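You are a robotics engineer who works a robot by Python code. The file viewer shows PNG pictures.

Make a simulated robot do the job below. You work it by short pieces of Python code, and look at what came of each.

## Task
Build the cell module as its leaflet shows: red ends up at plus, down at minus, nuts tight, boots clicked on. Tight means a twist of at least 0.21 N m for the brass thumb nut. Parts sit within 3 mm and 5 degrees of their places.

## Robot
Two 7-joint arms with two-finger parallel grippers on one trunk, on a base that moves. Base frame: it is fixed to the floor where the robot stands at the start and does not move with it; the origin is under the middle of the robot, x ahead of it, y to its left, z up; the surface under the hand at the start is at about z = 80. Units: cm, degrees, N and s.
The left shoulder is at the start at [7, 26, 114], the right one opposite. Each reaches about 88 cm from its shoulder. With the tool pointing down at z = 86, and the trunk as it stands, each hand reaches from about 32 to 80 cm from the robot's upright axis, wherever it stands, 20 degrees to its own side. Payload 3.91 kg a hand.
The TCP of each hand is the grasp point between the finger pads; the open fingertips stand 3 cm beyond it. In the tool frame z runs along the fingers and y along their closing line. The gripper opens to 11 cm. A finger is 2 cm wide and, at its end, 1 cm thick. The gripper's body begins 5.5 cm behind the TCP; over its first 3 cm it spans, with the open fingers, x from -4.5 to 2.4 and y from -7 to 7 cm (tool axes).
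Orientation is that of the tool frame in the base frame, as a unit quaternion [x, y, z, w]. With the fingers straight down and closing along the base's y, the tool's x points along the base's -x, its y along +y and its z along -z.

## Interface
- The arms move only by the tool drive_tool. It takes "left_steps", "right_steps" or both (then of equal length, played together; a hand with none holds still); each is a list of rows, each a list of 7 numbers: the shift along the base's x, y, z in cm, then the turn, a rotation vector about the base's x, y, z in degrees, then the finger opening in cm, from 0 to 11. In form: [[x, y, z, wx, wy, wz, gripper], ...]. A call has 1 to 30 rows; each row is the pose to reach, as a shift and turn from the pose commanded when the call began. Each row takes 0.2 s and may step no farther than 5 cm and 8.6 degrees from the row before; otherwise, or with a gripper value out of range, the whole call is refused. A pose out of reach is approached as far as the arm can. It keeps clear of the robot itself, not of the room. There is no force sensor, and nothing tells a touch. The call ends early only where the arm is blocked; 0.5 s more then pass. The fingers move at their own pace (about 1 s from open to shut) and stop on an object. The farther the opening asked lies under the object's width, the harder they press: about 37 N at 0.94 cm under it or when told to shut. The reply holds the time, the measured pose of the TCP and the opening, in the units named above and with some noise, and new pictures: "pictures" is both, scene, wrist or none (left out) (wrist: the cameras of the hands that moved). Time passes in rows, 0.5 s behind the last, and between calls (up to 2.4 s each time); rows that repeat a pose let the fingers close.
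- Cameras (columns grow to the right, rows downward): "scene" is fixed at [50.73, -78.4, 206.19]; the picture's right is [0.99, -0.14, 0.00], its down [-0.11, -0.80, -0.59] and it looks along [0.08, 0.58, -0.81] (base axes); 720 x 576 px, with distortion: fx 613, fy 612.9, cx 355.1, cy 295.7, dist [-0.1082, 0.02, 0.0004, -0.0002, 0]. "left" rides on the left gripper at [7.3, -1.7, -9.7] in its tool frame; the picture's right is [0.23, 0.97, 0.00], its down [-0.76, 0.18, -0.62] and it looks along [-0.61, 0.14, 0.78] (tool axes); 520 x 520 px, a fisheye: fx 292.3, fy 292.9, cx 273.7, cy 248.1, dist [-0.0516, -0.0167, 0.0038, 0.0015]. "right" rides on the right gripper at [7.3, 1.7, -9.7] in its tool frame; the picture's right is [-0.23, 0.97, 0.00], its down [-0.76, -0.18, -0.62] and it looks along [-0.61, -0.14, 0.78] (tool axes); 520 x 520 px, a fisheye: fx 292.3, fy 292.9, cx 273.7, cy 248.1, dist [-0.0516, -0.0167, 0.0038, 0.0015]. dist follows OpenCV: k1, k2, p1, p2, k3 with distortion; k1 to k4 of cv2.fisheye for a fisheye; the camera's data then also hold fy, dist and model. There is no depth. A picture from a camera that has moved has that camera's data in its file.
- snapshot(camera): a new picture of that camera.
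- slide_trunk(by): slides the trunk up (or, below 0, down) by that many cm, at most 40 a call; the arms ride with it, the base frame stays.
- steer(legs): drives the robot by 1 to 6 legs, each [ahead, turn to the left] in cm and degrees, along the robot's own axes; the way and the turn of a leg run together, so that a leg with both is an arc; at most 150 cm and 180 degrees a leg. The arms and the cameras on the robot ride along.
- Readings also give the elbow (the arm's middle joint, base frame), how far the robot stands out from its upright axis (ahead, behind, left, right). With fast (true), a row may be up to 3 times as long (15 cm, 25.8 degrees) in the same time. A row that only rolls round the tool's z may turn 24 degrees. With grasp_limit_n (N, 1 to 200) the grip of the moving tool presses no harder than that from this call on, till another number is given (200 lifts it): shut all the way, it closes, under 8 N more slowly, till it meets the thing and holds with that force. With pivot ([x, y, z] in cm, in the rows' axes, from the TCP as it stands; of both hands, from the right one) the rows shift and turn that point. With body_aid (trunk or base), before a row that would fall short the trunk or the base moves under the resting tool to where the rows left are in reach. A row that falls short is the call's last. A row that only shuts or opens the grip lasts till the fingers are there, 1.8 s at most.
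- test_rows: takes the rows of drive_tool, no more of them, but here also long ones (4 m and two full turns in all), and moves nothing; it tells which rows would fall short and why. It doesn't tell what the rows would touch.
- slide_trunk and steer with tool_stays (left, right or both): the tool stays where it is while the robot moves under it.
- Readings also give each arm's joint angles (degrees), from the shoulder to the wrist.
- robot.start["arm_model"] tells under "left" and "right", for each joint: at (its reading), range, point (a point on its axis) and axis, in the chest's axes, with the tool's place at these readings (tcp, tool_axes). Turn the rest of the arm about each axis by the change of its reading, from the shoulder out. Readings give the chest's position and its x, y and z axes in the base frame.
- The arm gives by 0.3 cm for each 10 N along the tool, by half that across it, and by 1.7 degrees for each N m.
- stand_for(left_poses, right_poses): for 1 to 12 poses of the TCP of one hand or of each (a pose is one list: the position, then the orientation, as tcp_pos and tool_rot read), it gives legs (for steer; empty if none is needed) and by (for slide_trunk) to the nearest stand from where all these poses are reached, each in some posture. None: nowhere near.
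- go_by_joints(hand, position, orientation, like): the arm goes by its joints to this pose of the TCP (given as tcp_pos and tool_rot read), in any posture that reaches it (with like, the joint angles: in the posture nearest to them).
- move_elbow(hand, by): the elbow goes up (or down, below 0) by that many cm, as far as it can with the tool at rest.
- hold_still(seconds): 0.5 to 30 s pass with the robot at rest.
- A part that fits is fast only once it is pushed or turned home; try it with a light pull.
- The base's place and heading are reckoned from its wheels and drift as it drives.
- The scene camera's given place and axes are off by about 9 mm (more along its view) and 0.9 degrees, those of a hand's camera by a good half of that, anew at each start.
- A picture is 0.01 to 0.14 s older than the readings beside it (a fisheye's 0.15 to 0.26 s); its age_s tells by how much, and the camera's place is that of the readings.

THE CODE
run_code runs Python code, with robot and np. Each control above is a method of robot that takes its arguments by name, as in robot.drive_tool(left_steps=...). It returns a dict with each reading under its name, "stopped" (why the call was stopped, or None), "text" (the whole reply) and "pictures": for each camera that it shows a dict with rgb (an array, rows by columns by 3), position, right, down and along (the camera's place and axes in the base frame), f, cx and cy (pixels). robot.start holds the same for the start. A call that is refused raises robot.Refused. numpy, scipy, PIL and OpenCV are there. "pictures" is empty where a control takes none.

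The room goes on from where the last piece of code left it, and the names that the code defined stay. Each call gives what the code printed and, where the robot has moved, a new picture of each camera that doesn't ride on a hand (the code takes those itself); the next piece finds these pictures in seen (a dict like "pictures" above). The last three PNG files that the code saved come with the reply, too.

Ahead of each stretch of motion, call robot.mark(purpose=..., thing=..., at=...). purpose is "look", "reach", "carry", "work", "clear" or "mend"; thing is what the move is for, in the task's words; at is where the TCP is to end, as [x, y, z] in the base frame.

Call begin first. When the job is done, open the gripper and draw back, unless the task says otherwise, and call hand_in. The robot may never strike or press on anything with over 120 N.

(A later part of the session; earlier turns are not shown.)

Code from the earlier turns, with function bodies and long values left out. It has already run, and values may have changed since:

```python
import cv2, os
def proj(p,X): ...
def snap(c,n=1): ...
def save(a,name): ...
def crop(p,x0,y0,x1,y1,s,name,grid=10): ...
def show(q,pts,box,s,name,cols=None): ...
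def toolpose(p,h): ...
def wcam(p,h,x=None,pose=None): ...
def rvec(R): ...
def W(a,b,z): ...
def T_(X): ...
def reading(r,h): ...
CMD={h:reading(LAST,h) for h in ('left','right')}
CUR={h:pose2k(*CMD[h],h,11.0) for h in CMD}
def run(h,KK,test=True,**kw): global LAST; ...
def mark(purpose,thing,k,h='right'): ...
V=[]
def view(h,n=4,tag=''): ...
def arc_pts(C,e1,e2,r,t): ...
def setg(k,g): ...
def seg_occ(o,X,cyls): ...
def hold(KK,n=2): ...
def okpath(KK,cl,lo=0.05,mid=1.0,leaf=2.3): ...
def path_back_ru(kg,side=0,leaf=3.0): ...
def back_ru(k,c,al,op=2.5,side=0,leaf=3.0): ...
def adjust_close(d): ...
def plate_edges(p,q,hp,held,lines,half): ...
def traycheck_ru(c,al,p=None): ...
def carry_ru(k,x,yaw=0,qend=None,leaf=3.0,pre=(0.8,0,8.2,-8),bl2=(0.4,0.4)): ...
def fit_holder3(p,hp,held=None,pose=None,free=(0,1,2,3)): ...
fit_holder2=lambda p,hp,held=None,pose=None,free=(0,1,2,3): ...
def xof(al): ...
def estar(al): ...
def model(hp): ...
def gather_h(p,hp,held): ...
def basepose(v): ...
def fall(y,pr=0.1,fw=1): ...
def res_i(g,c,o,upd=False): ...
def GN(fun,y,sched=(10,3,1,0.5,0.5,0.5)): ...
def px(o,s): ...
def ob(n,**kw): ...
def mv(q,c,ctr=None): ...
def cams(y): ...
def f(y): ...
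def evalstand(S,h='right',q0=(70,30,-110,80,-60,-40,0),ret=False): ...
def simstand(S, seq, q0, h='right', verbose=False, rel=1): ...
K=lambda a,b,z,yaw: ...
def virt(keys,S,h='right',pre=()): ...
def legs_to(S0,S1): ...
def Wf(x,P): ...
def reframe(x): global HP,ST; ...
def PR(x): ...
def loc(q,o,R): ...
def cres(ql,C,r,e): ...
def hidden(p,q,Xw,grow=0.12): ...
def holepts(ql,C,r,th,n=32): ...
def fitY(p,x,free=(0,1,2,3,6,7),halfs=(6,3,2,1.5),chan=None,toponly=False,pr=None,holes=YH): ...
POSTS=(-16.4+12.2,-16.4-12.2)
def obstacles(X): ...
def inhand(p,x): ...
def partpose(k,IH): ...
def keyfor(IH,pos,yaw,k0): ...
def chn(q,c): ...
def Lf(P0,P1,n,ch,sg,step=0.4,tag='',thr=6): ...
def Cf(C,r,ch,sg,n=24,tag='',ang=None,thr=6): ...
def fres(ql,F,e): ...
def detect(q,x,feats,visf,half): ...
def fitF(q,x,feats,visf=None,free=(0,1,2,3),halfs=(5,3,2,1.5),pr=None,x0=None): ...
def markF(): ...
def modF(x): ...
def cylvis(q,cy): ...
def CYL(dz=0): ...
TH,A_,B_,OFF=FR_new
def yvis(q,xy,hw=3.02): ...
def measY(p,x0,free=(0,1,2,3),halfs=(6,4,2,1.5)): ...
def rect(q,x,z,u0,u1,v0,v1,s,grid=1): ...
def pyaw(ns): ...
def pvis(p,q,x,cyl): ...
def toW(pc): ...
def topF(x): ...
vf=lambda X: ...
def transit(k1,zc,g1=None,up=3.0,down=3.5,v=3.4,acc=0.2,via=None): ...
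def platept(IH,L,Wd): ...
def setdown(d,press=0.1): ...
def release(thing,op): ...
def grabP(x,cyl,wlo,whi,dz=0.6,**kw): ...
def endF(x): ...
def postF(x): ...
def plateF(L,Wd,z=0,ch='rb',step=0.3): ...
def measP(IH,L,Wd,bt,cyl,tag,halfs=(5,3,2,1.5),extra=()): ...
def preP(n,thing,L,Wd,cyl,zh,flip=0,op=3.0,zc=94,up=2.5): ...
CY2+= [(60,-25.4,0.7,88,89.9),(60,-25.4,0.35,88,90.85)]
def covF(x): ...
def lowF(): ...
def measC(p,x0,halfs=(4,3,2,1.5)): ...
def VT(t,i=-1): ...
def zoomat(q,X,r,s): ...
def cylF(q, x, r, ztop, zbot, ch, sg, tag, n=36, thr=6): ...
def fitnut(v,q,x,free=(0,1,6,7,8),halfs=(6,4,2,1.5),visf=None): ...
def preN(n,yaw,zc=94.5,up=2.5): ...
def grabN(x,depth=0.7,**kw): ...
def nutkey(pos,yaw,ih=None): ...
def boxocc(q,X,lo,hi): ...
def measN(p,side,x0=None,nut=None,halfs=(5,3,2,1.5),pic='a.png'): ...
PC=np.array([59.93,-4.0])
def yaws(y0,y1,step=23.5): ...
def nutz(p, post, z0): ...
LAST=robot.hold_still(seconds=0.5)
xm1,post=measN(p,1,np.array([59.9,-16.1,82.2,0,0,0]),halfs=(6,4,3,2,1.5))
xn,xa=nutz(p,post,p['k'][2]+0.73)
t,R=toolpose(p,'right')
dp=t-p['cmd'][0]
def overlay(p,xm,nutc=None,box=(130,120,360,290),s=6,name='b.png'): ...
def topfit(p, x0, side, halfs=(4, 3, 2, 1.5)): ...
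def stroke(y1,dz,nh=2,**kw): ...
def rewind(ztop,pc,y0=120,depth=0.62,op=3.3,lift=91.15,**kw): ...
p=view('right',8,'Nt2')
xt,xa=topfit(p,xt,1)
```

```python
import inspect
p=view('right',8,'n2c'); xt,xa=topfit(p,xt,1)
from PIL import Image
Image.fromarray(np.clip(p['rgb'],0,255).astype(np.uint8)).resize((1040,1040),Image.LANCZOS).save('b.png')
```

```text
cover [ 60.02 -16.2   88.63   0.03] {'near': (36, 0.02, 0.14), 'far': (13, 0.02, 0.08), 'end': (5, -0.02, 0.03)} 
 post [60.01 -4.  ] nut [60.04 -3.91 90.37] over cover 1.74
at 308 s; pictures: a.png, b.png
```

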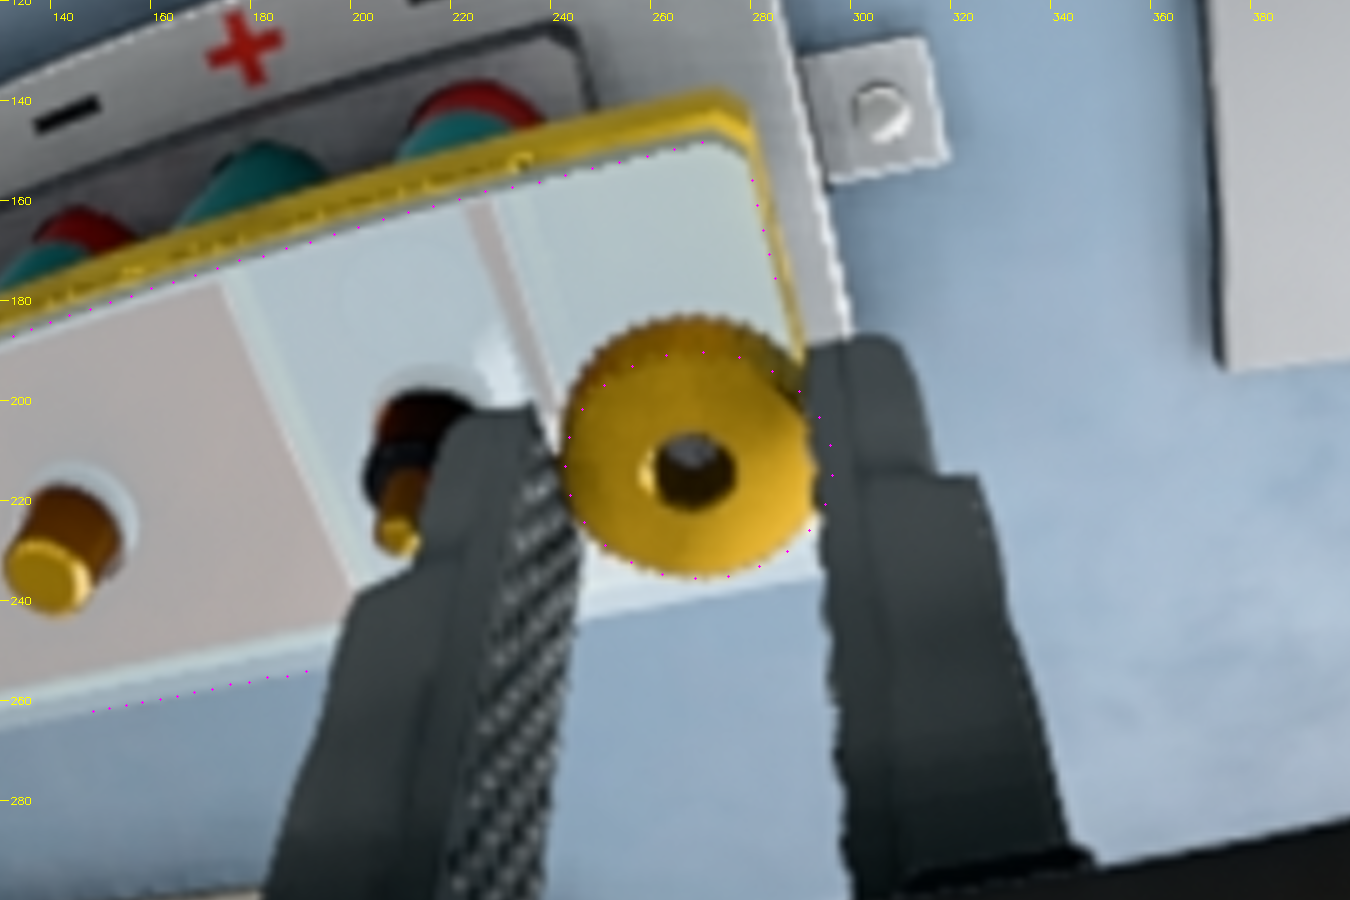

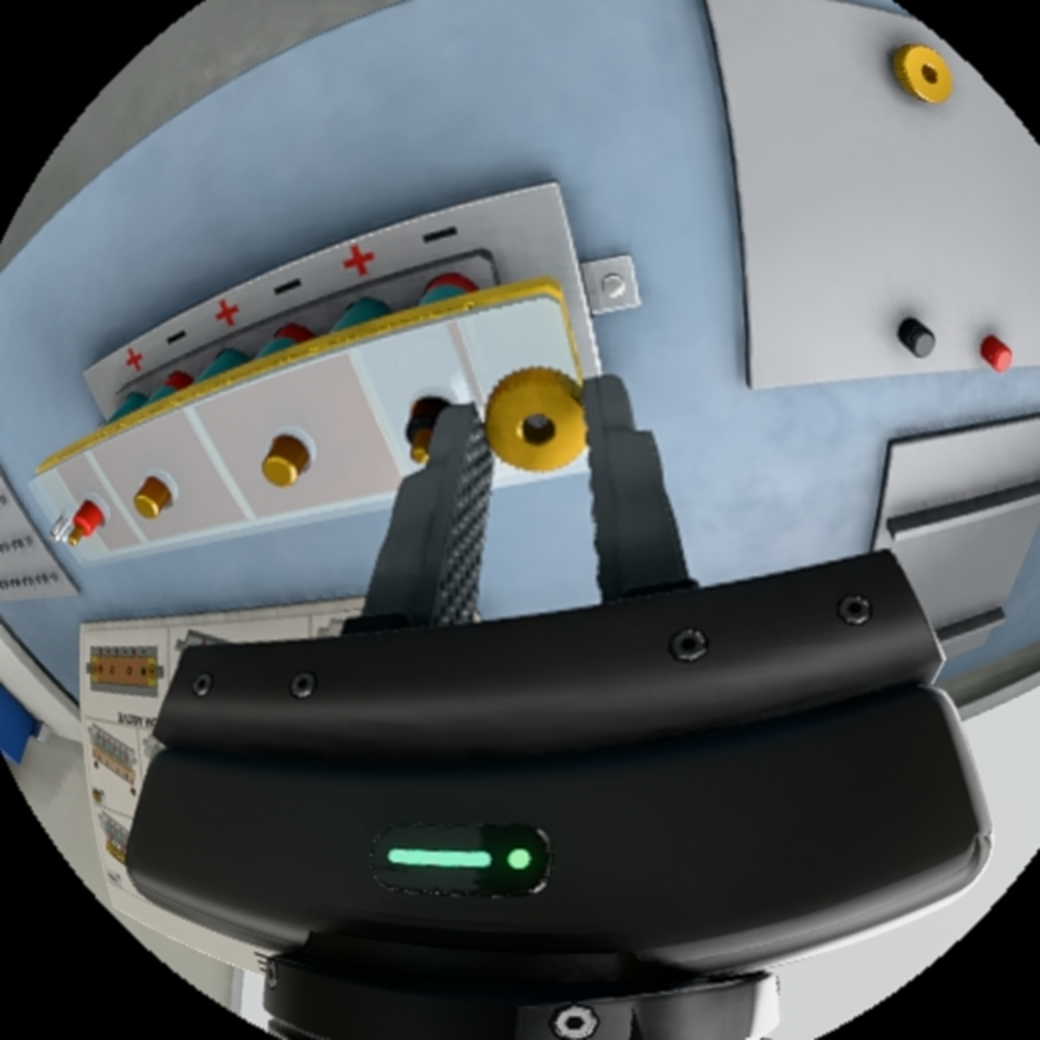

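```python
mark('work','brass thumb nut',[*PC,89.8,-180,0,-180,0])
rewind(90.5,PC)
stroke(-60,-0.08,2)
p=view('right',8,'n2d')
Image.fromarray(np.clip(p['rgb'],0,255).astype(np.uint8)).resize((1040,1040),Image.LANCZOS).save('b.png')
```

```text
t=312.7 n=19 err [-0.17 -0.24  0.03] [-0.01  0.32 -0.33] grip 2.72 q [  11.   96.  -84.  113.  -18.  -16. -154.] trunk 140.73 
t=315.0 n=11 err [-0.01 -0.53  0.14] [-0.16 -0.17 -0.47] grip 2.53 q [ 18.  96. -90. 113. -18. -17.  26.] trunk 140.59
at 315 s; pictures: scene, b.png
```

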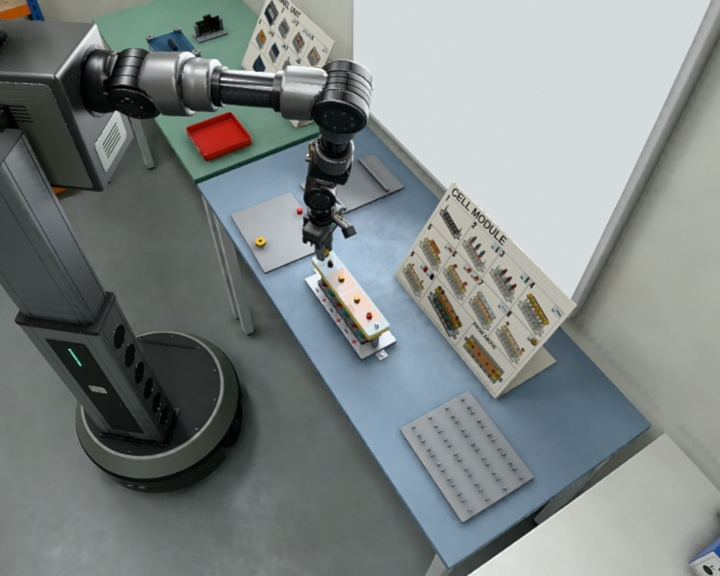

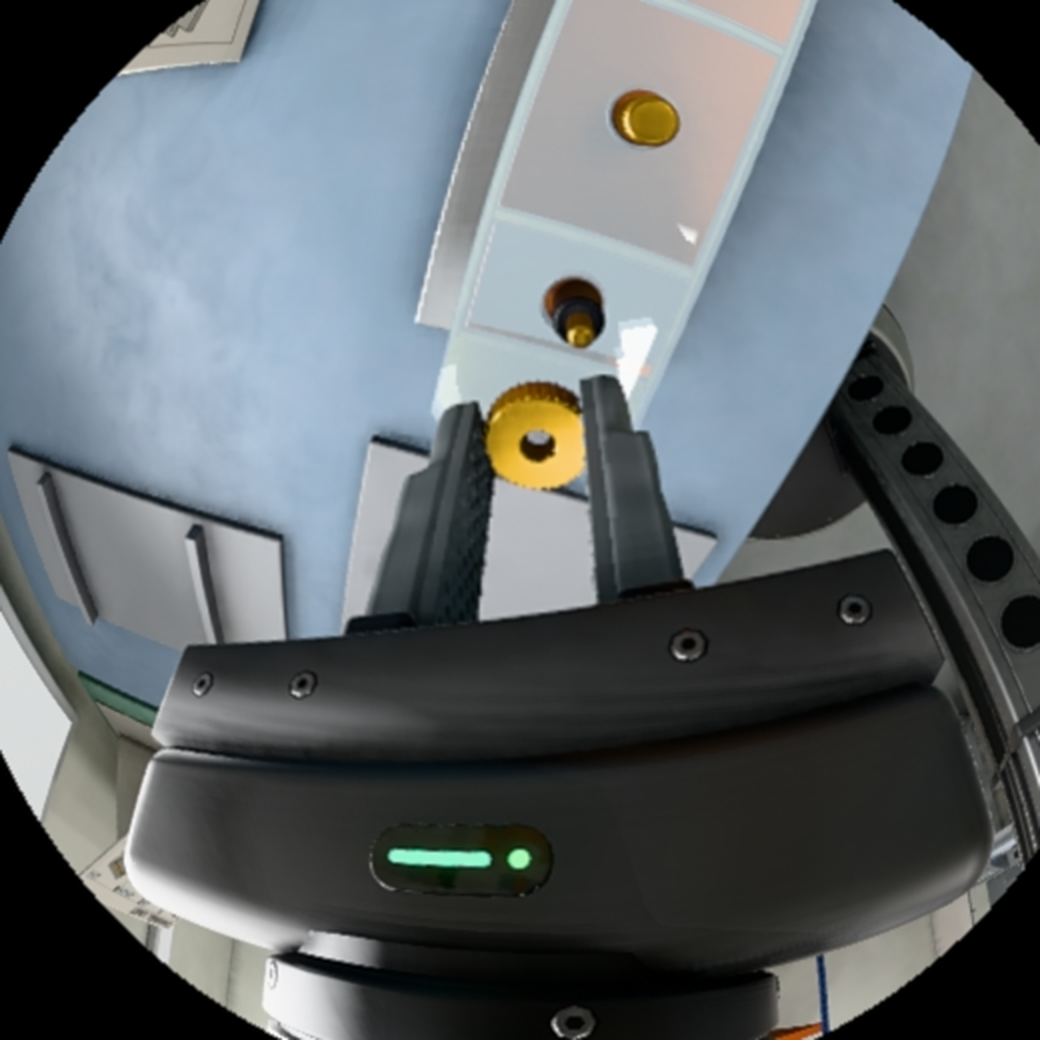

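```python
stroke(-180,-0.05,3)
p=view('right',8,'n2e'); xt,xa=topfit(p,xt,1)
```

```text
t=317.1 n=10 err [-0.47 -0.46  0.2 ] [-0.31  0.19 -0.85] grip 2.53 q [ 18.  96. -90. 114. -19. -17. 146.] trunk 140.54 
 cover [ 60.59 -16.26  87.8    0.23] {'near': (35, -0.0, 0.12), 'far': (11, -0.01, 0.08), 'end': (5, 0.05, 0.05)} 
 post [60.54 -4.06] nut [60.53 -4.07 90.  ] over cover 2.21
at 317 s; pictures: scene, a.png
```

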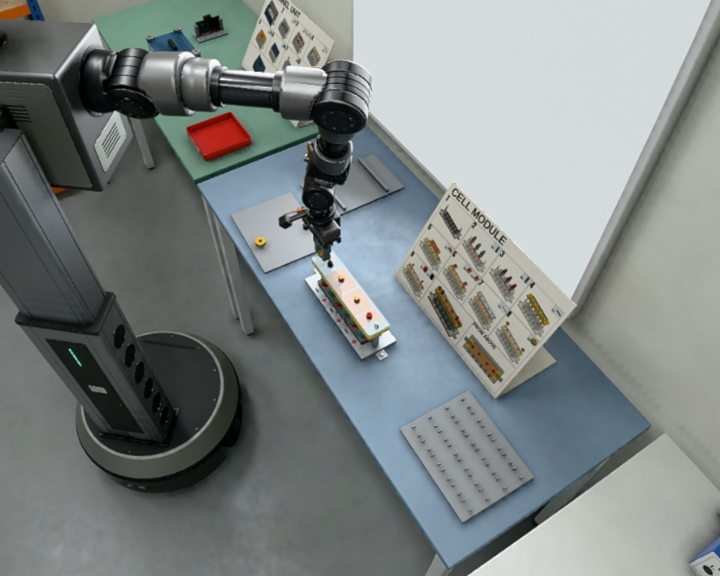

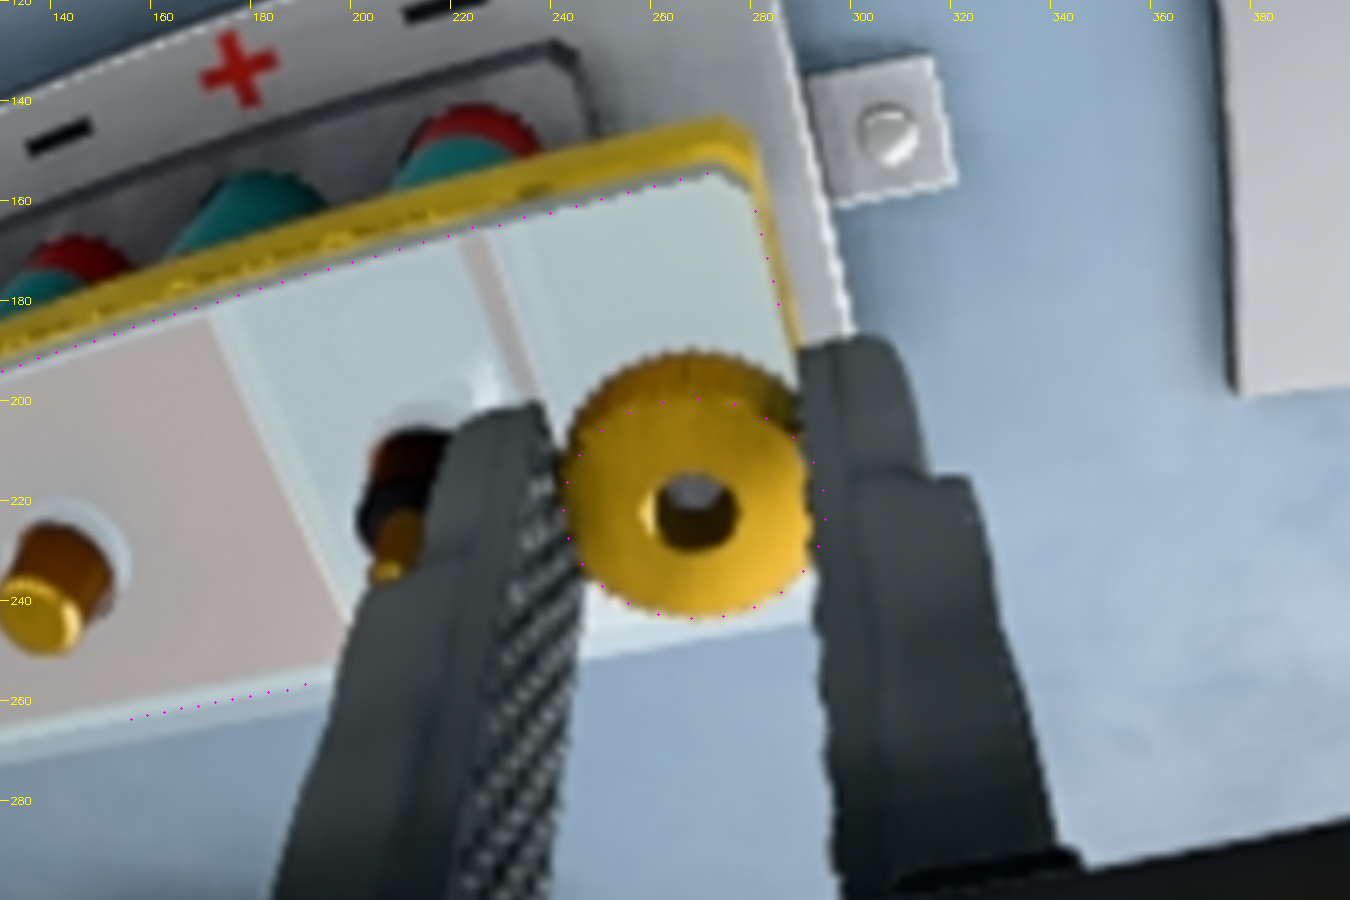

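```python
tiles=[]
for i in (91,92,95,97,98,99):
    v=V[i]; b=crop(v,236,185,300,249,7.5,None,0); b=np.clip(255*(b/255.)**0.7,0,255).astype(np.uint8).copy(); cv2.putText(b,f"{i} {v['tag']} z{v['k'][2]:.2f} yaw{v['k'][3]:.0f}",(5,15),0,0.5,(255,0,0),1); tiles.append(b)
save(np.vstack([np.hstack(tiles[:3]),np.hstack(tiles[3:])]),'a.png')
tiles=[]
for i in (95,97,99):
    v=V[i]; b=crop(v,110,100,330,270,3.3,None,20); tiles.append(b)
save(np.vstack([np.hstack(tiles[:2]),np.hstack([tiles[2],tiles[2]*0])]),'b.png')
print([ (i,v['tag']) for i,v in enumerate(V) if 'leaf' in v['tag'].lower()])
```

```text
[]
at 317 s; pictures: a.png, b.png
```

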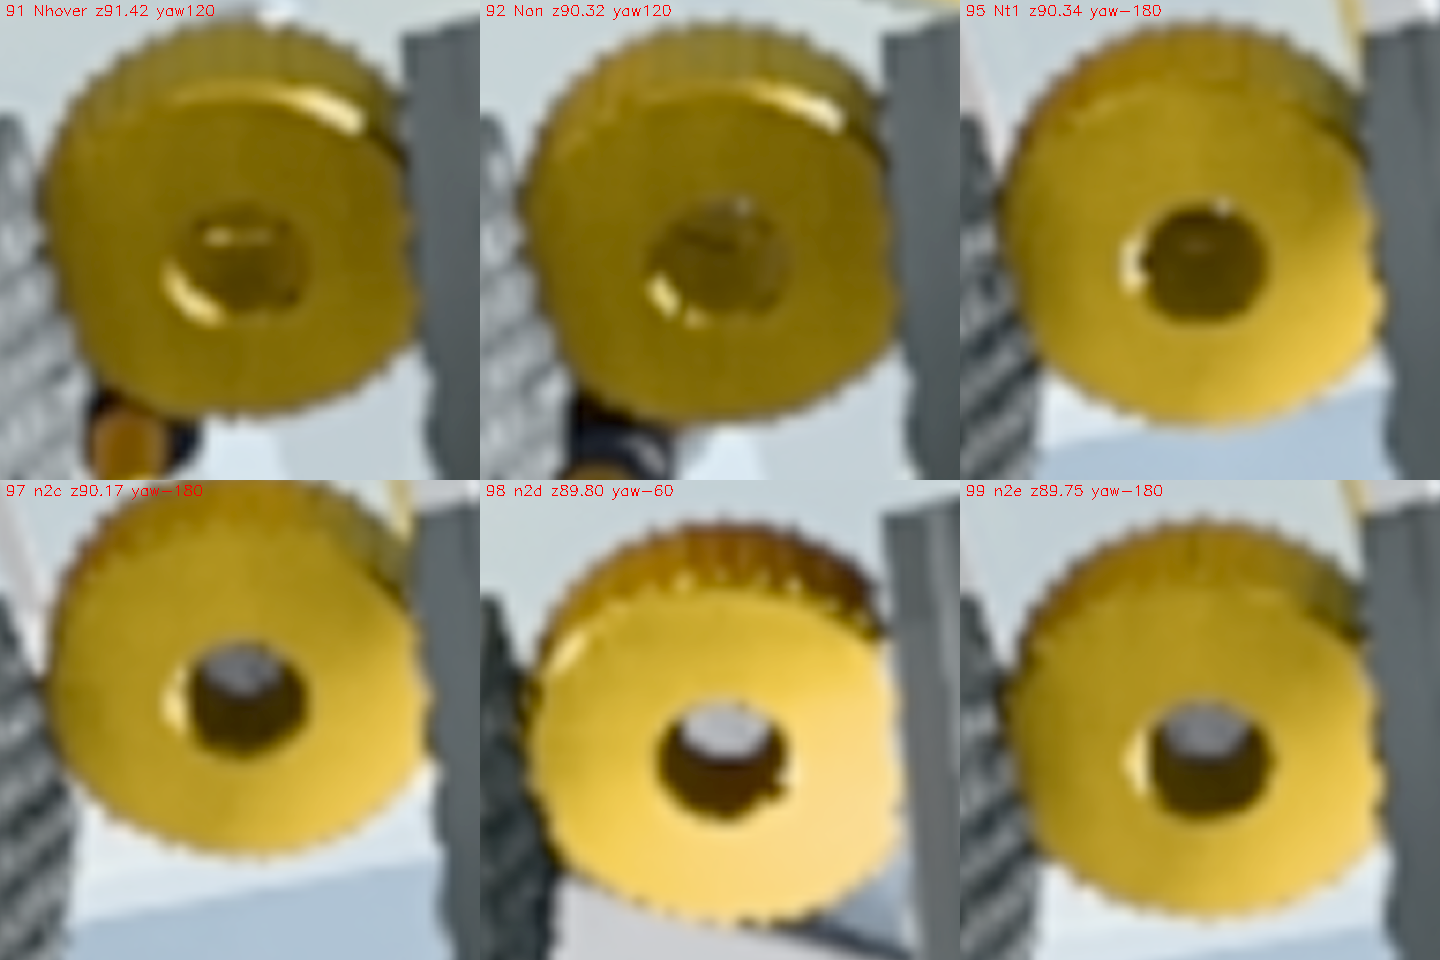

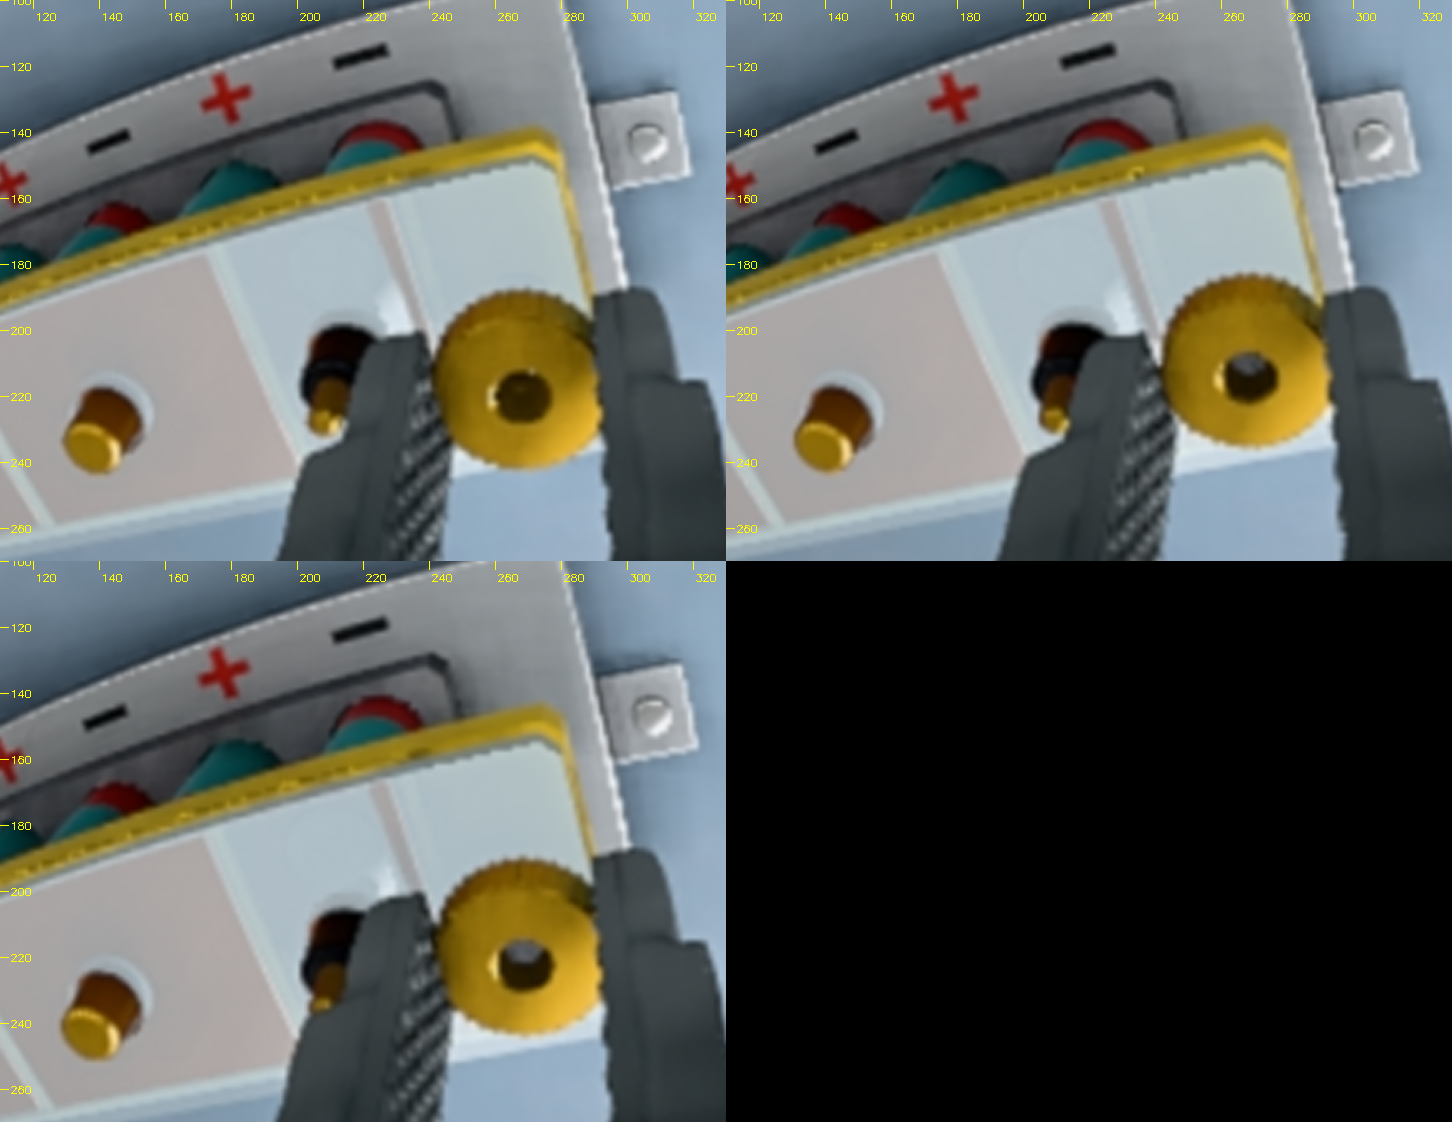

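```python
for i in range(5):
    r=robot.snapshot(camera='right')
    if 'right_tcp_pos' in r:
        p_,R_=reading(r,'right'); dw=rvec(R_@CMD['right'][1].T); print(r['time_s'],r['right_tcp_pos'],r['right_tool_rot'],dw.round(2),r['right_joint angles'])
    else: print(list(r.keys())); break
```

```text
['stopped', 'text', 'taken', 'pictures']
at 317 s; pictures: none, as the robot has not moved
```

```python
def tipdepth(p,z0=None,d0=0.53,rp=0.3,tile=True):
    q=wcam(p,'right',pose=p['cmd']); k=p['k']
    xn,E,st,sd=fitnut(p,q,[k[0],k[1],k[2]+0.6 if z0 is None else z0,0,0,0,1.41,0.9,0.47],free=(0,1),halfs=(6,4,3,2,1.5))
    c=T_(q['position'])-xn[:3]; a0=np.arctan2(c[1],c[0]); an=a0+np.radians(np.linspace(-60,60,13))
    x=np.r_[xn[:6],d0,rp]
    mk=lambda x:[Cf([0,0,-x[6]],x[7],'B',-1,tag='tip',ang=an,thr=3)]
    x,E2,st2,sd2=fitF(q,x,mk,None,free=(6,),halfs=(2.5,2,1.5,1.5))
    b=crop(q,240,192,298,250,8,None,0)
    for e in E+E2:
        for u,v in np.reshape(e,(-1,2)): cv2.circle(b,(int(round((u-240)*8)),int(round((v-192)*8))),1,(255,0,255),-1)
    print(p['tag'],xn[:3].round(2),st,'depth',x[6].round(3),st2); return x,b
tiles=[tipdepth(V[97],90.37)[1],tipdepth(V[98],90.37)[1],tipdepth(V[99],90.37)[1]]
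save(np.hstack(tiles),'a.png')
```

```text
n2c [60.06 -3.98 90.37] {'top': (10, -0.21, 0.21), 'bot': (11, -0.33, 0.33), 'hole': (20, -0.17, 0.25)} depth 0.21 {'tip': (13, 0.02, 0.18)}
n2d [59.77 -3.63 90.37] {'top': (8, 0.45, 0.45), 'bot': (10, 0.02, 0.09), 'hole': (20, 0.09, 0.28)} depth 0.343 {'tip': (13, -0.01, 0.14)}
n2e [60.3  -4.01 90.37] {'top': (8, -0.01, 0.07), 'bot': (10, -0.03, 0.06), 'hole': (20, 0.05, 0.21)} depth 0.288 {'tip': (13, 0.01, 0.39)}
at 317 s; pictures: a.png
```

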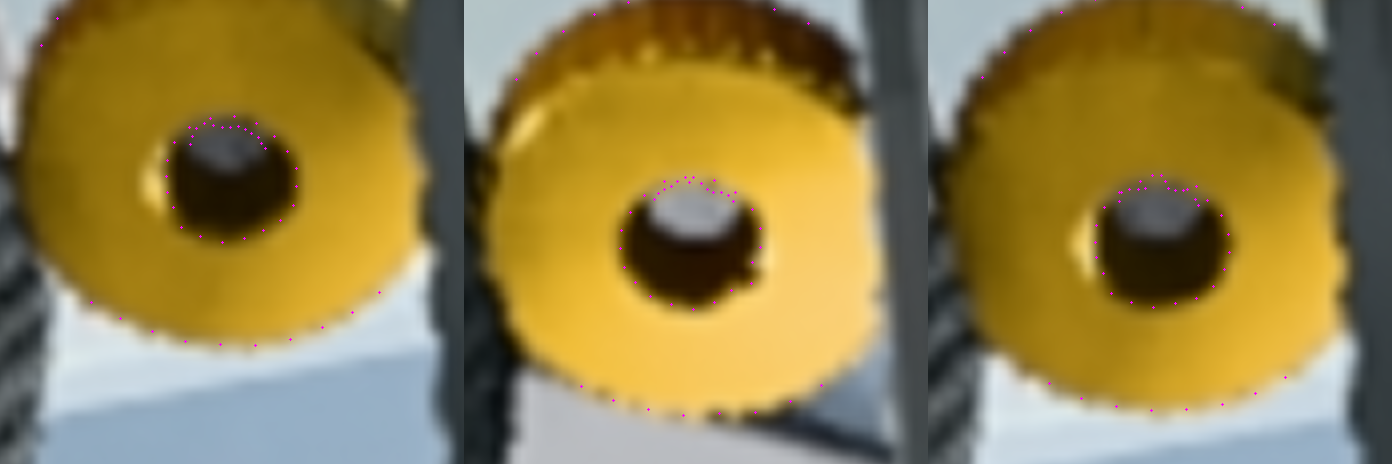

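```python
def tipdepth(p,z0=None,d0=0.53,rp=0.32,tile=True):
    q=wcam(p,'right',pose=p['cmd']); k=p['k']
    xn,E,st,sd=fitnut(p,q,[k[0],k[1],k[2]+0.6 if z0 is None else z0,0,0,0,1.41,0.9,0.47],free=(0,1),halfs=(6,4,3,2,1.5))
    c=T_(q['position'])-xn[:3]; a0=np.arctan2(c[1],c[0]); an=a0+np.pi+np.radians(np.linspace(-70,70,15))
    x=np.r_[xn[:6],d0,rp]
    mk=lambda x:[Cf([0,0,-x[6]],x[7],'B',-1,tag='tip',ang=an,thr=3)]
    x,E2,st2,sd2=fitF(q,x,mk,None,free=(6,),halfs=(2.5,2,1.5,1.5))
    b=crop(q,240,192,298,250,8,None,0)
    for e in E+E2:
        for u,v in np.reshape(e,(-1,2)): cv2.circle(b,(int(round((u-240)*8)),int(round((v-192)*8))),1,(255,0,255),-1)
    print(p['tag'],xn[:3].round(2),st,'depth',x[6].round(3),st2); return x,b
tiles=[tipdepth(V[97],90.4)[1],tipdepth(V[98],90.45)[1],tipdepth(V[99],90.4)[1]]
save(np.hstack(tiles),'a.png')
v=V[95]; q=wcam(v,'right',pose=v['cmd']); print(fitnut(v,q,[59.9,-4,91,0,0,0,1.41,0.9,0.47],free=(0,1,2))[0].round(2))
for i in (97,98,99):
    v=V[i]; q=wcam(v,'right',pose=v['cmd']); print(fitnut(v,q,[60,-4,90.4,0,0,0,1.41,0.9,0.47],free=(0,1,2))[0].round(2))
```

```text
n2c [60.04 -3.98 90.4 ] {'top': (10, -0.26, 0.26), 'bot': (11, -0.41, 0.41), 'hole': (20, -0.2, 0.25)} depth 0.672 {'tip': (15, -0.0, 0.26)}
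n2d [59.77 -3.68 90.45] {'top': (8, 0.25, 0.25), 'bot': (10, -0.06, 0.08), 'hole': (20, 0.0, 0.31)} depth 0.614 {'tip': (15, -0.02, 0.07)}
n2e [60.28 -4.   90.4 ] {'top': (8, -0.08, 0.08), 'bot': (10, -0.09, 0.09), 'hole': (20, 0.02, 0.22)} depth 0.593 {'tip': (15, -0.03, 0.28)}
[60.   -3.99 91.05  0.    0.    0.    1.41  0.9   0.47]
[60.14 -4.01 90.24  0.    0.    0.    1.41  0.9   0.47]
[59.77 -3.67 90.44  0.    0.    0.    1.41  0.9   0.47]
[60.31 -4.01 90.35  0.    0.    0.    1.41  0.9   0.47]
at 317 s; pictures: a.png
```

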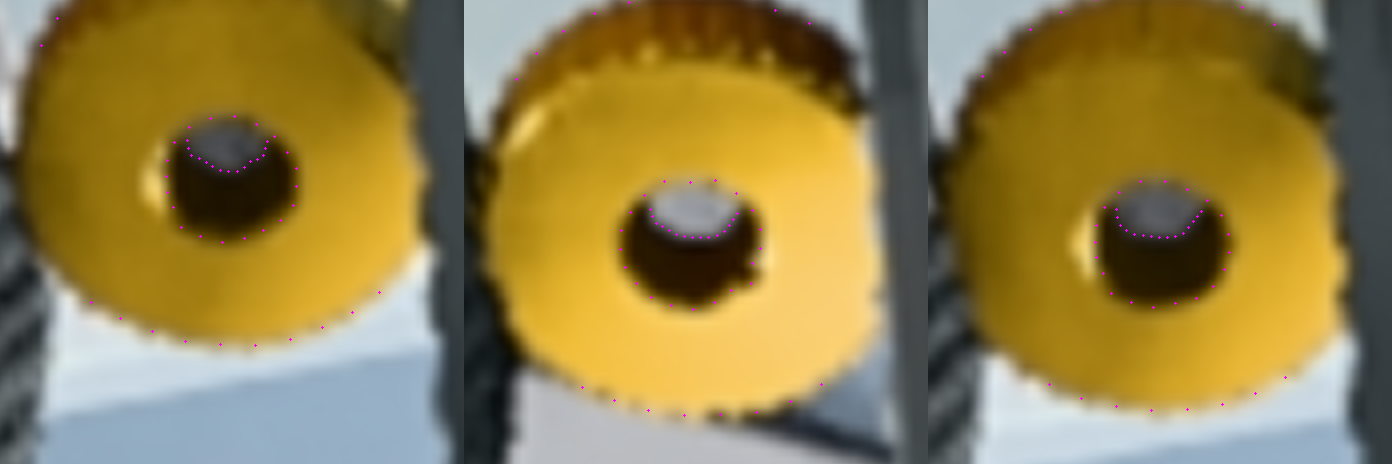

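```python
PC=np.array([59.95,-4.05])
mark('work','brass thumb nut',[*PC,89.75,-60,0,-180,0])
rewind(90.42,PC,y0=90)
stroke(-60,-0.04,2)
p=view('right',8,'n2f'); x_,b=tipdepth(p,90.4); save(b,'a.png')
```

```text
t=321.8 n=17 err [-0.1  -0.3   0.03] [-0.41  0.01 -0.29] grip 2.55 q [   9.   96.  -82.  113.  -18.  -17. -124.] trunk 140.86 
t=323.9 n=10 err [-0.1  -0.36  0.1 ] [ 0.    0.   -0.58] grip 2.55 q [ 16.  96. -89. 113. -18. -16.  26.] trunk 140.66 
n2f [59.9  -3.92 90.4 ] {'top': (8, 0.36, 0.36), 'bot': (10, -0.02, 0.1), 'hole': (16, -0.05, 0.25)} depth 0.522 {'tip': (15, 0.02, 0.07)}
at 324 s; pictures: scene, a.png
```

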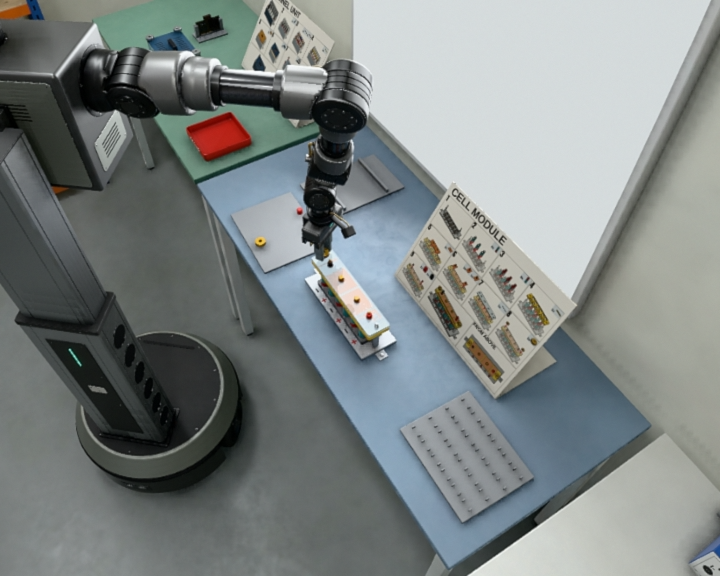

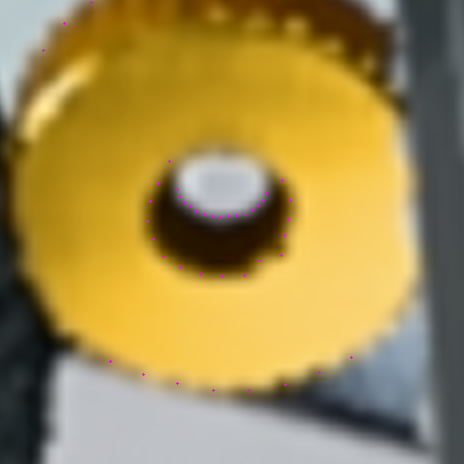

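```python
stroke(-190,-0.03,3)
p=view('right',8,'n2g'); x_,b=tipdepth(p,90.4); save(b,'a.png'); print([l for l in LAST['text'].split('\n') if 'allow' in l])
```

```text
t=326.0 n=10 err [-0.01 -0.36  0.17] [-0.07  0.14 -0.51] grip 2.55 q [ 16.  96. -89. 113. -18. -17. 156.] trunk 140.66 
n2g [60.05 -4.06 90.4 ] {'top': (8, -0.29, 0.29), 'bot': (10, -0.32, 0.32), 'hole': (19, -0.04, 0.22)} depth 0.46 {'tip': (15, -0.04, 0.23)}
["right joints allow a turn about the tool's z of: [10.0, -320.0]"]
at 326 s; pictures: scene, a.png
```

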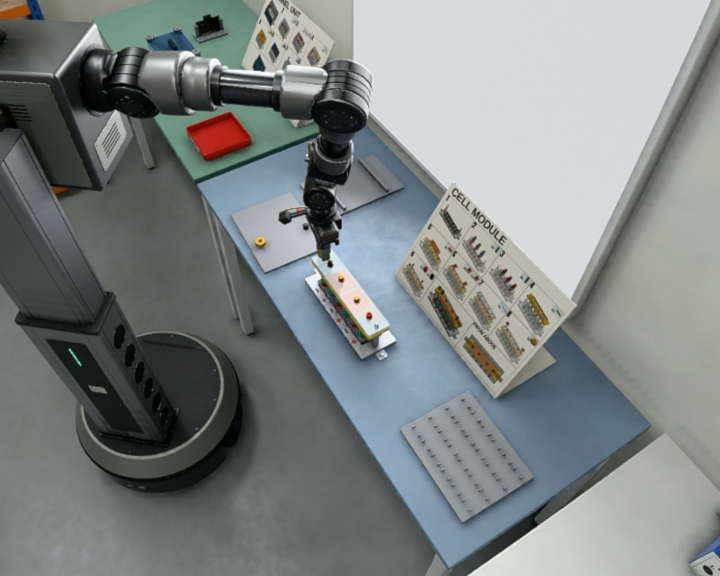

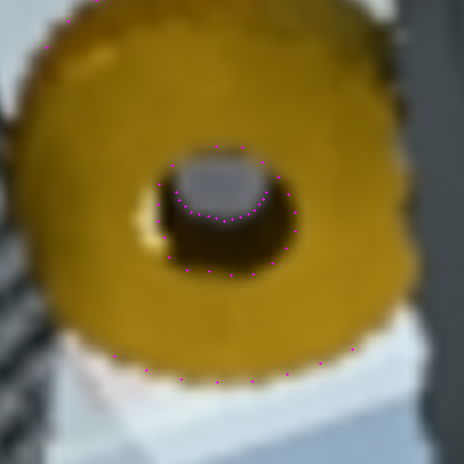

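```python
mark('work','brass thumb nut',[*PC,89.72,-30,0,-180,0])
rewind(90.38,PC,y0=125)
stroke(-30,-0.04,2)
p=view('right',8,'n2h'); x_,b=tipdepth(p,90.3,0.42); save(b,'a.png')
```

```text
t=331.1 n=19 err [ 0.03 -0.36  0.17] [ 0.09 -0.07 -0.1 ] grip 2.55 q [   5.   96.  -79.  113.  -16.  -16. -159.] trunk 140.74 
t=333.6 n=10 err [-0.11 -0.44  0.1 ] [ 0.1  -0.05 -0.27] grip 2.55 q [ 12.  96. -86. 113. -17. -16.  -4.] trunk 140.94 
n2h [59.88 -3.97 90.3 ] {'top': (8, 0.16, 0.16), 'bot': (10, 0.01, 0.04), 'hole': (14, 0.07, 0.24)} depth 0.409 {'tip': (15, -0.02, 0.09)}
at 334 s; pictures: scene, a.png
```

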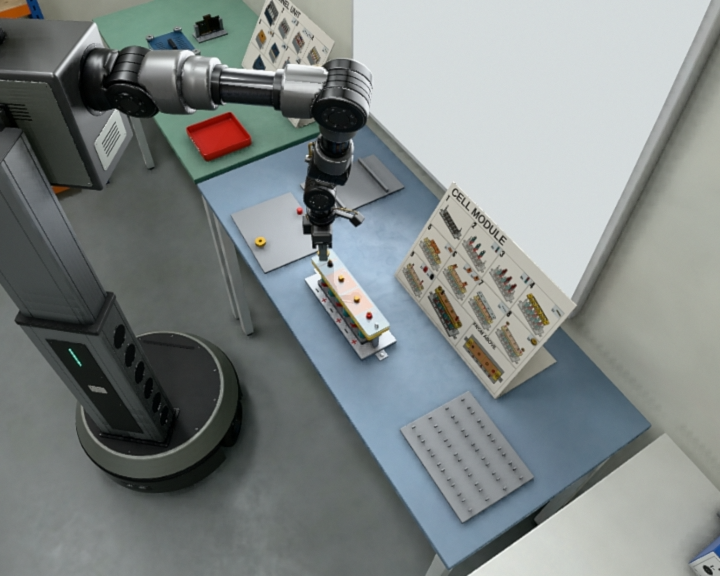

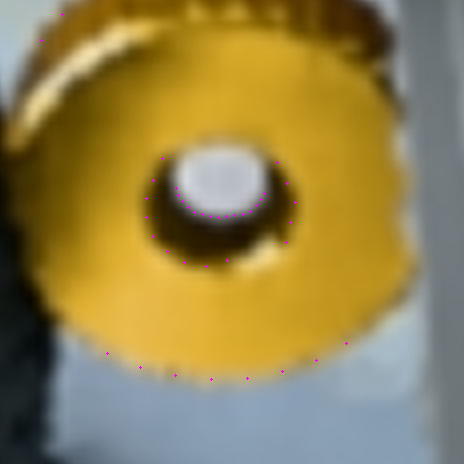

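```python
stroke(-190,-0.03,3)
p=view('right',8,'n2i'); x_,b=tipdepth(p,90.3,0.36); save(b,'a.png')
```

```text
t=335.9 n=11 err [-0.13 -0.43  0.08] [ 0.    0.   -0.16] grip 2.55 q [ 13.  95. -87. 113. -18. -17. 156.] trunk 140.94 
n2i [60.03 -4.06 90.3 ] {'top': (8, -0.15, 0.15), 'bot': (10, -0.13, 0.13), 'hole': (18, 0.02, 0.18)} depth 0.346 {'tip': (15, -0.0, 0.2)}
at 336 s; pictures: scene, a.png
```

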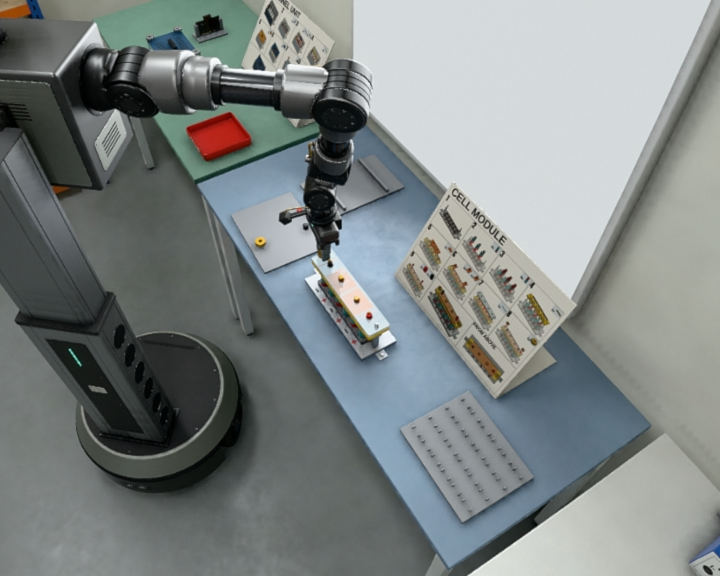

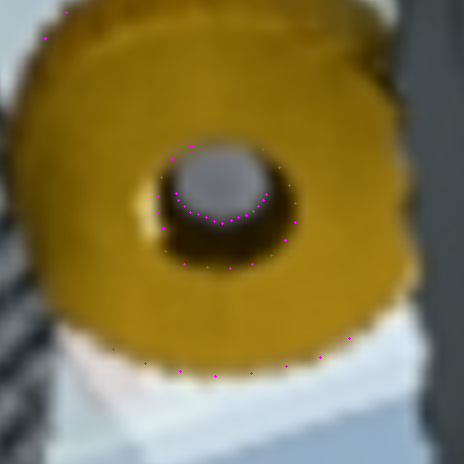

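```python
mark('work','brass thumb nut',[*PC,89.66,-30,0,-180,0])
rewind(90.31,PC,y0=125)
stroke(-30,-0.03,2)
p=view('right',8,'n2j'); x_,b=tipdepth(p,90.22,0.3); save(b,'a.png')
```

```text
t=341.3 n=19 err [-0.23 -0.25  0.26] [ 0.    0.   -0.32] grip 2.55 q [   6.   96.  -80.  113.  -17.  -17. -159.] trunk 140.96 
t=343.4 n=10 err [-0.09 -0.39  0.26] [-0.05 -0.1  -0.04] grip 2.55 q [  7.  96. -81. 113. -17. -17.  -4.] trunk 140.96 
n2j [59.9  -4.02 90.22] {'top': (8, -0.17, 0.17), 'bot': (10, -0.3, 0.3), 'hole': (16, 0.14, 0.25)} depth 0.308 {'tip': (15, 0.01, 0.06)}
at 343 s; pictures: scene, a.png
```

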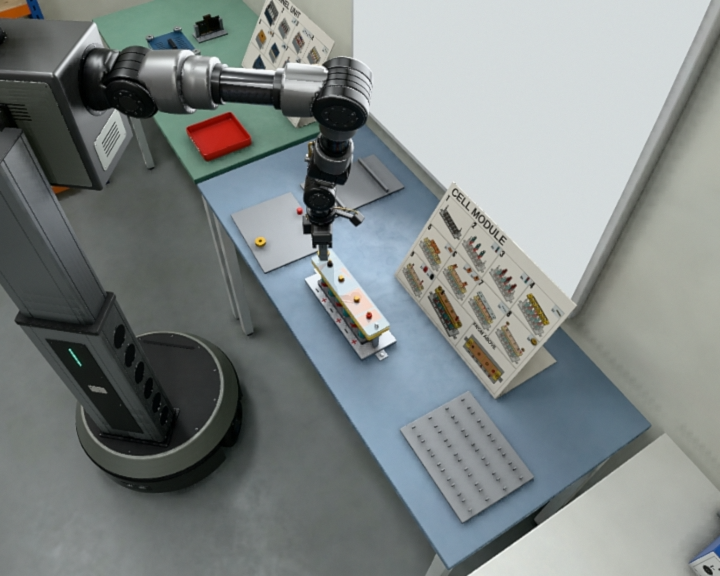

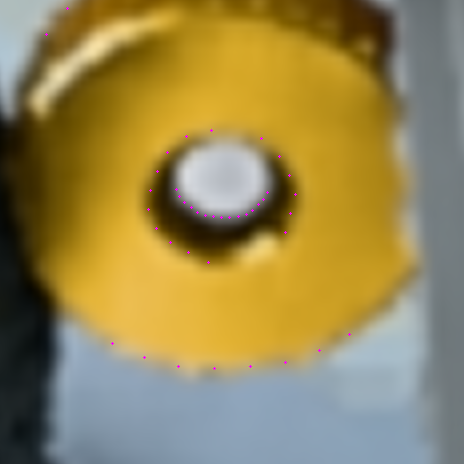

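```python
stroke(-190,-0.03,3)
p=view('right',8,'n2k'); x_,b=tipdepth(p,90.15,0.25); save(b,'a.png')
```

```text
t=345.7 n=11 err [-0.19 -0.28  0.19] [-0.29  0.22 -0.29] grip 2.55 q [ 15.  96. -88. 113. -18. -17. 156.] trunk 140.59 
n2k [60.03 -4.04 90.15] {'top': (8, -0.26, 0.26), 'bot': (11, -0.42, 0.42), 'hole': (20, -0.13, 0.41)} depth 0.217 {'tip': (15, 0.04, 0.3)}
at 346 s; pictures: scene, a.png
```

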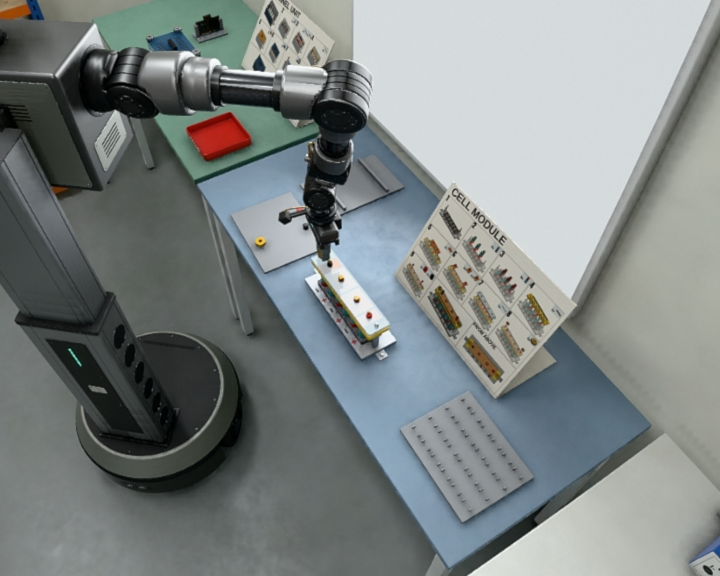

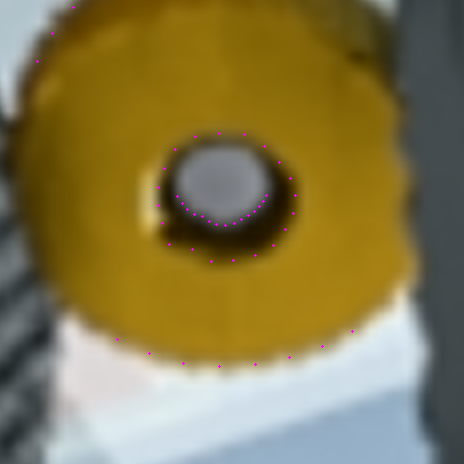

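```python
tiles=[]
for v in (V[-2],V[-1]):
    box=(190,150,350,270) 
    b=crop(v,*box,4.5,None,20); tiles.append(b)
save(np.hstack(tiles),'a.png')
print(CY2)
```

```text
[(60, -4.199999999999999, 0.35, 88, 90.2), (60, -28.599999999999998, 0.35, 88, 90.2), (60, -12.8, 0.7, 88, 89.9), (60, -20, 0.7, 88, 89.9), (60, -7.4, 0.7, 88, 89.9), (60, -7.4, 0.35, 88, 90.85), (60, -25.4, 0.7, 88, 89.9), (60, -25.4, 0.35, 88, 90.85)]
at 346 s; pictures: a.png
```

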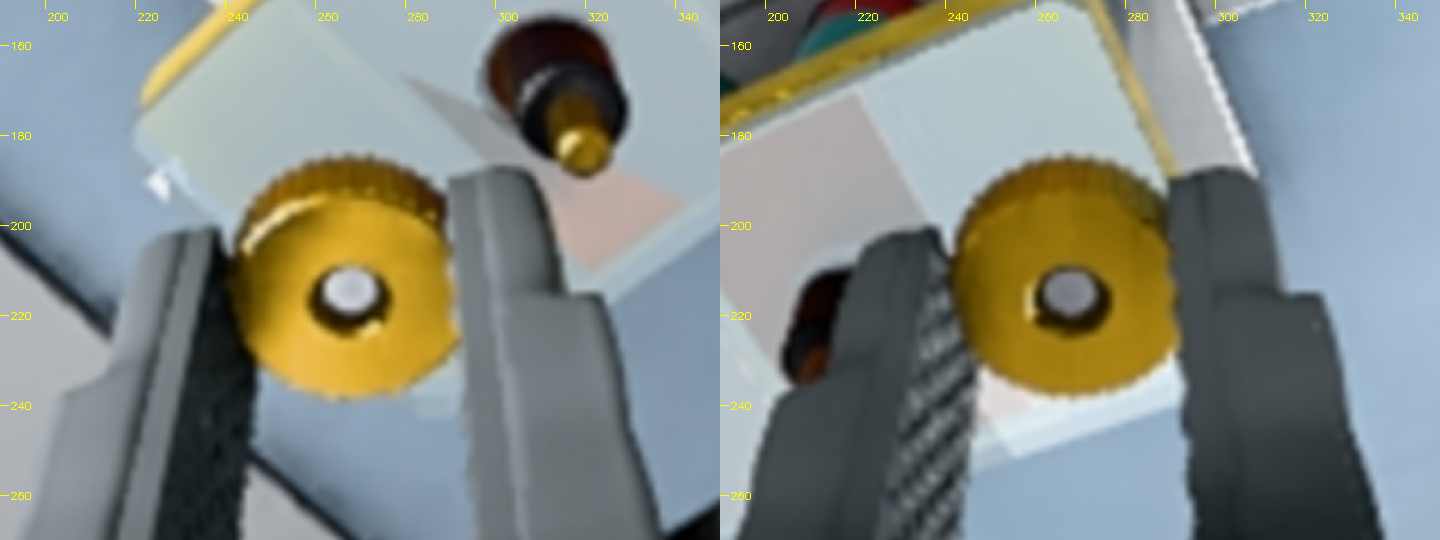

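```python
mark('work','brass thumb nut',[*PC,89.56,-30,0,-180,0])
rewind(90.21,PC,y0=125)
stroke(-30,-0.03,2)
p=view('right',8,'n2l'); x_,b=tipdepth(p,90.1,0.18); save(b,'a.png')
```

```text
t=350.8 n=19 err [-0.17 -0.31  0.18] [-0.26  0.22 -0.21] grip 2.55 q [   3.   95.  -78.  113.  -17.  -16. -159.] trunk 140.94 
t=352.9 n=10 err [-0.15 -0.36  0.16] [ 0.09 -0.31 -0.27] grip 2.55 q [  4.  95. -79. 113. -16. -17.  -4.] trunk 140.82 
n2l [59.86 -3.97 90.1 ] {'top': (8, 0.23, 0.23), 'bot': (10, 0.01, 0.13), 'hole': (18, 0.27, 0.37)} depth 0.188 {'tip': (15, -0.05, 0.13)}
at 353 s; pictures: scene, a.png
```

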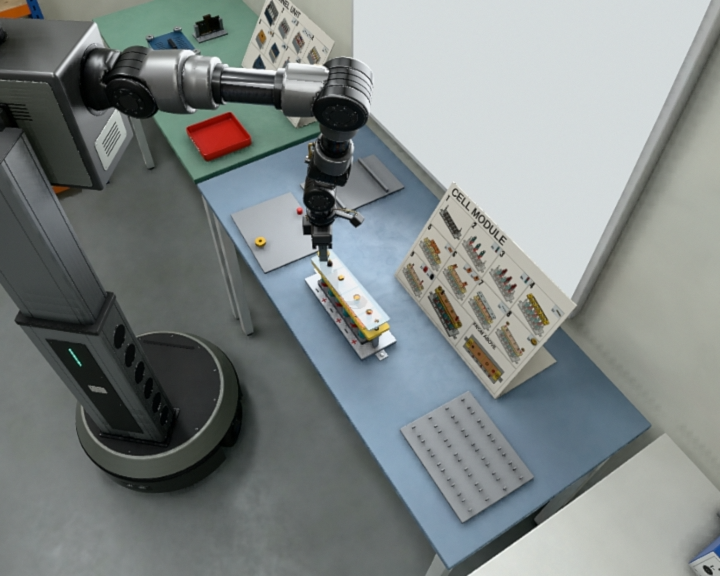

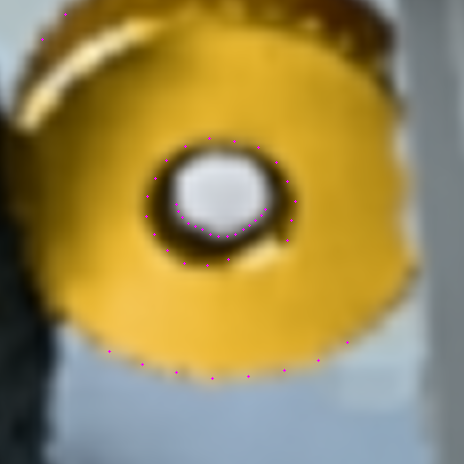

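```python
s=snap('scene',8); S_lift=s
crop(s,290,235,410,365,8,'a.png',10)
Image.fromarray(np.clip(p['rgb'],0,255).astype(np.uint8)).resize((1040,1040),Image.LANCZOS).save('b.png')
Image.fromarray(np.clip(V[-3]['rgb'],0,255).astype(np.uint8)).resize((1040,1040),Image.LANCZOS).save('c.png')
```

```text
at 353 s; pictures: a.png, b.png, c.png
```

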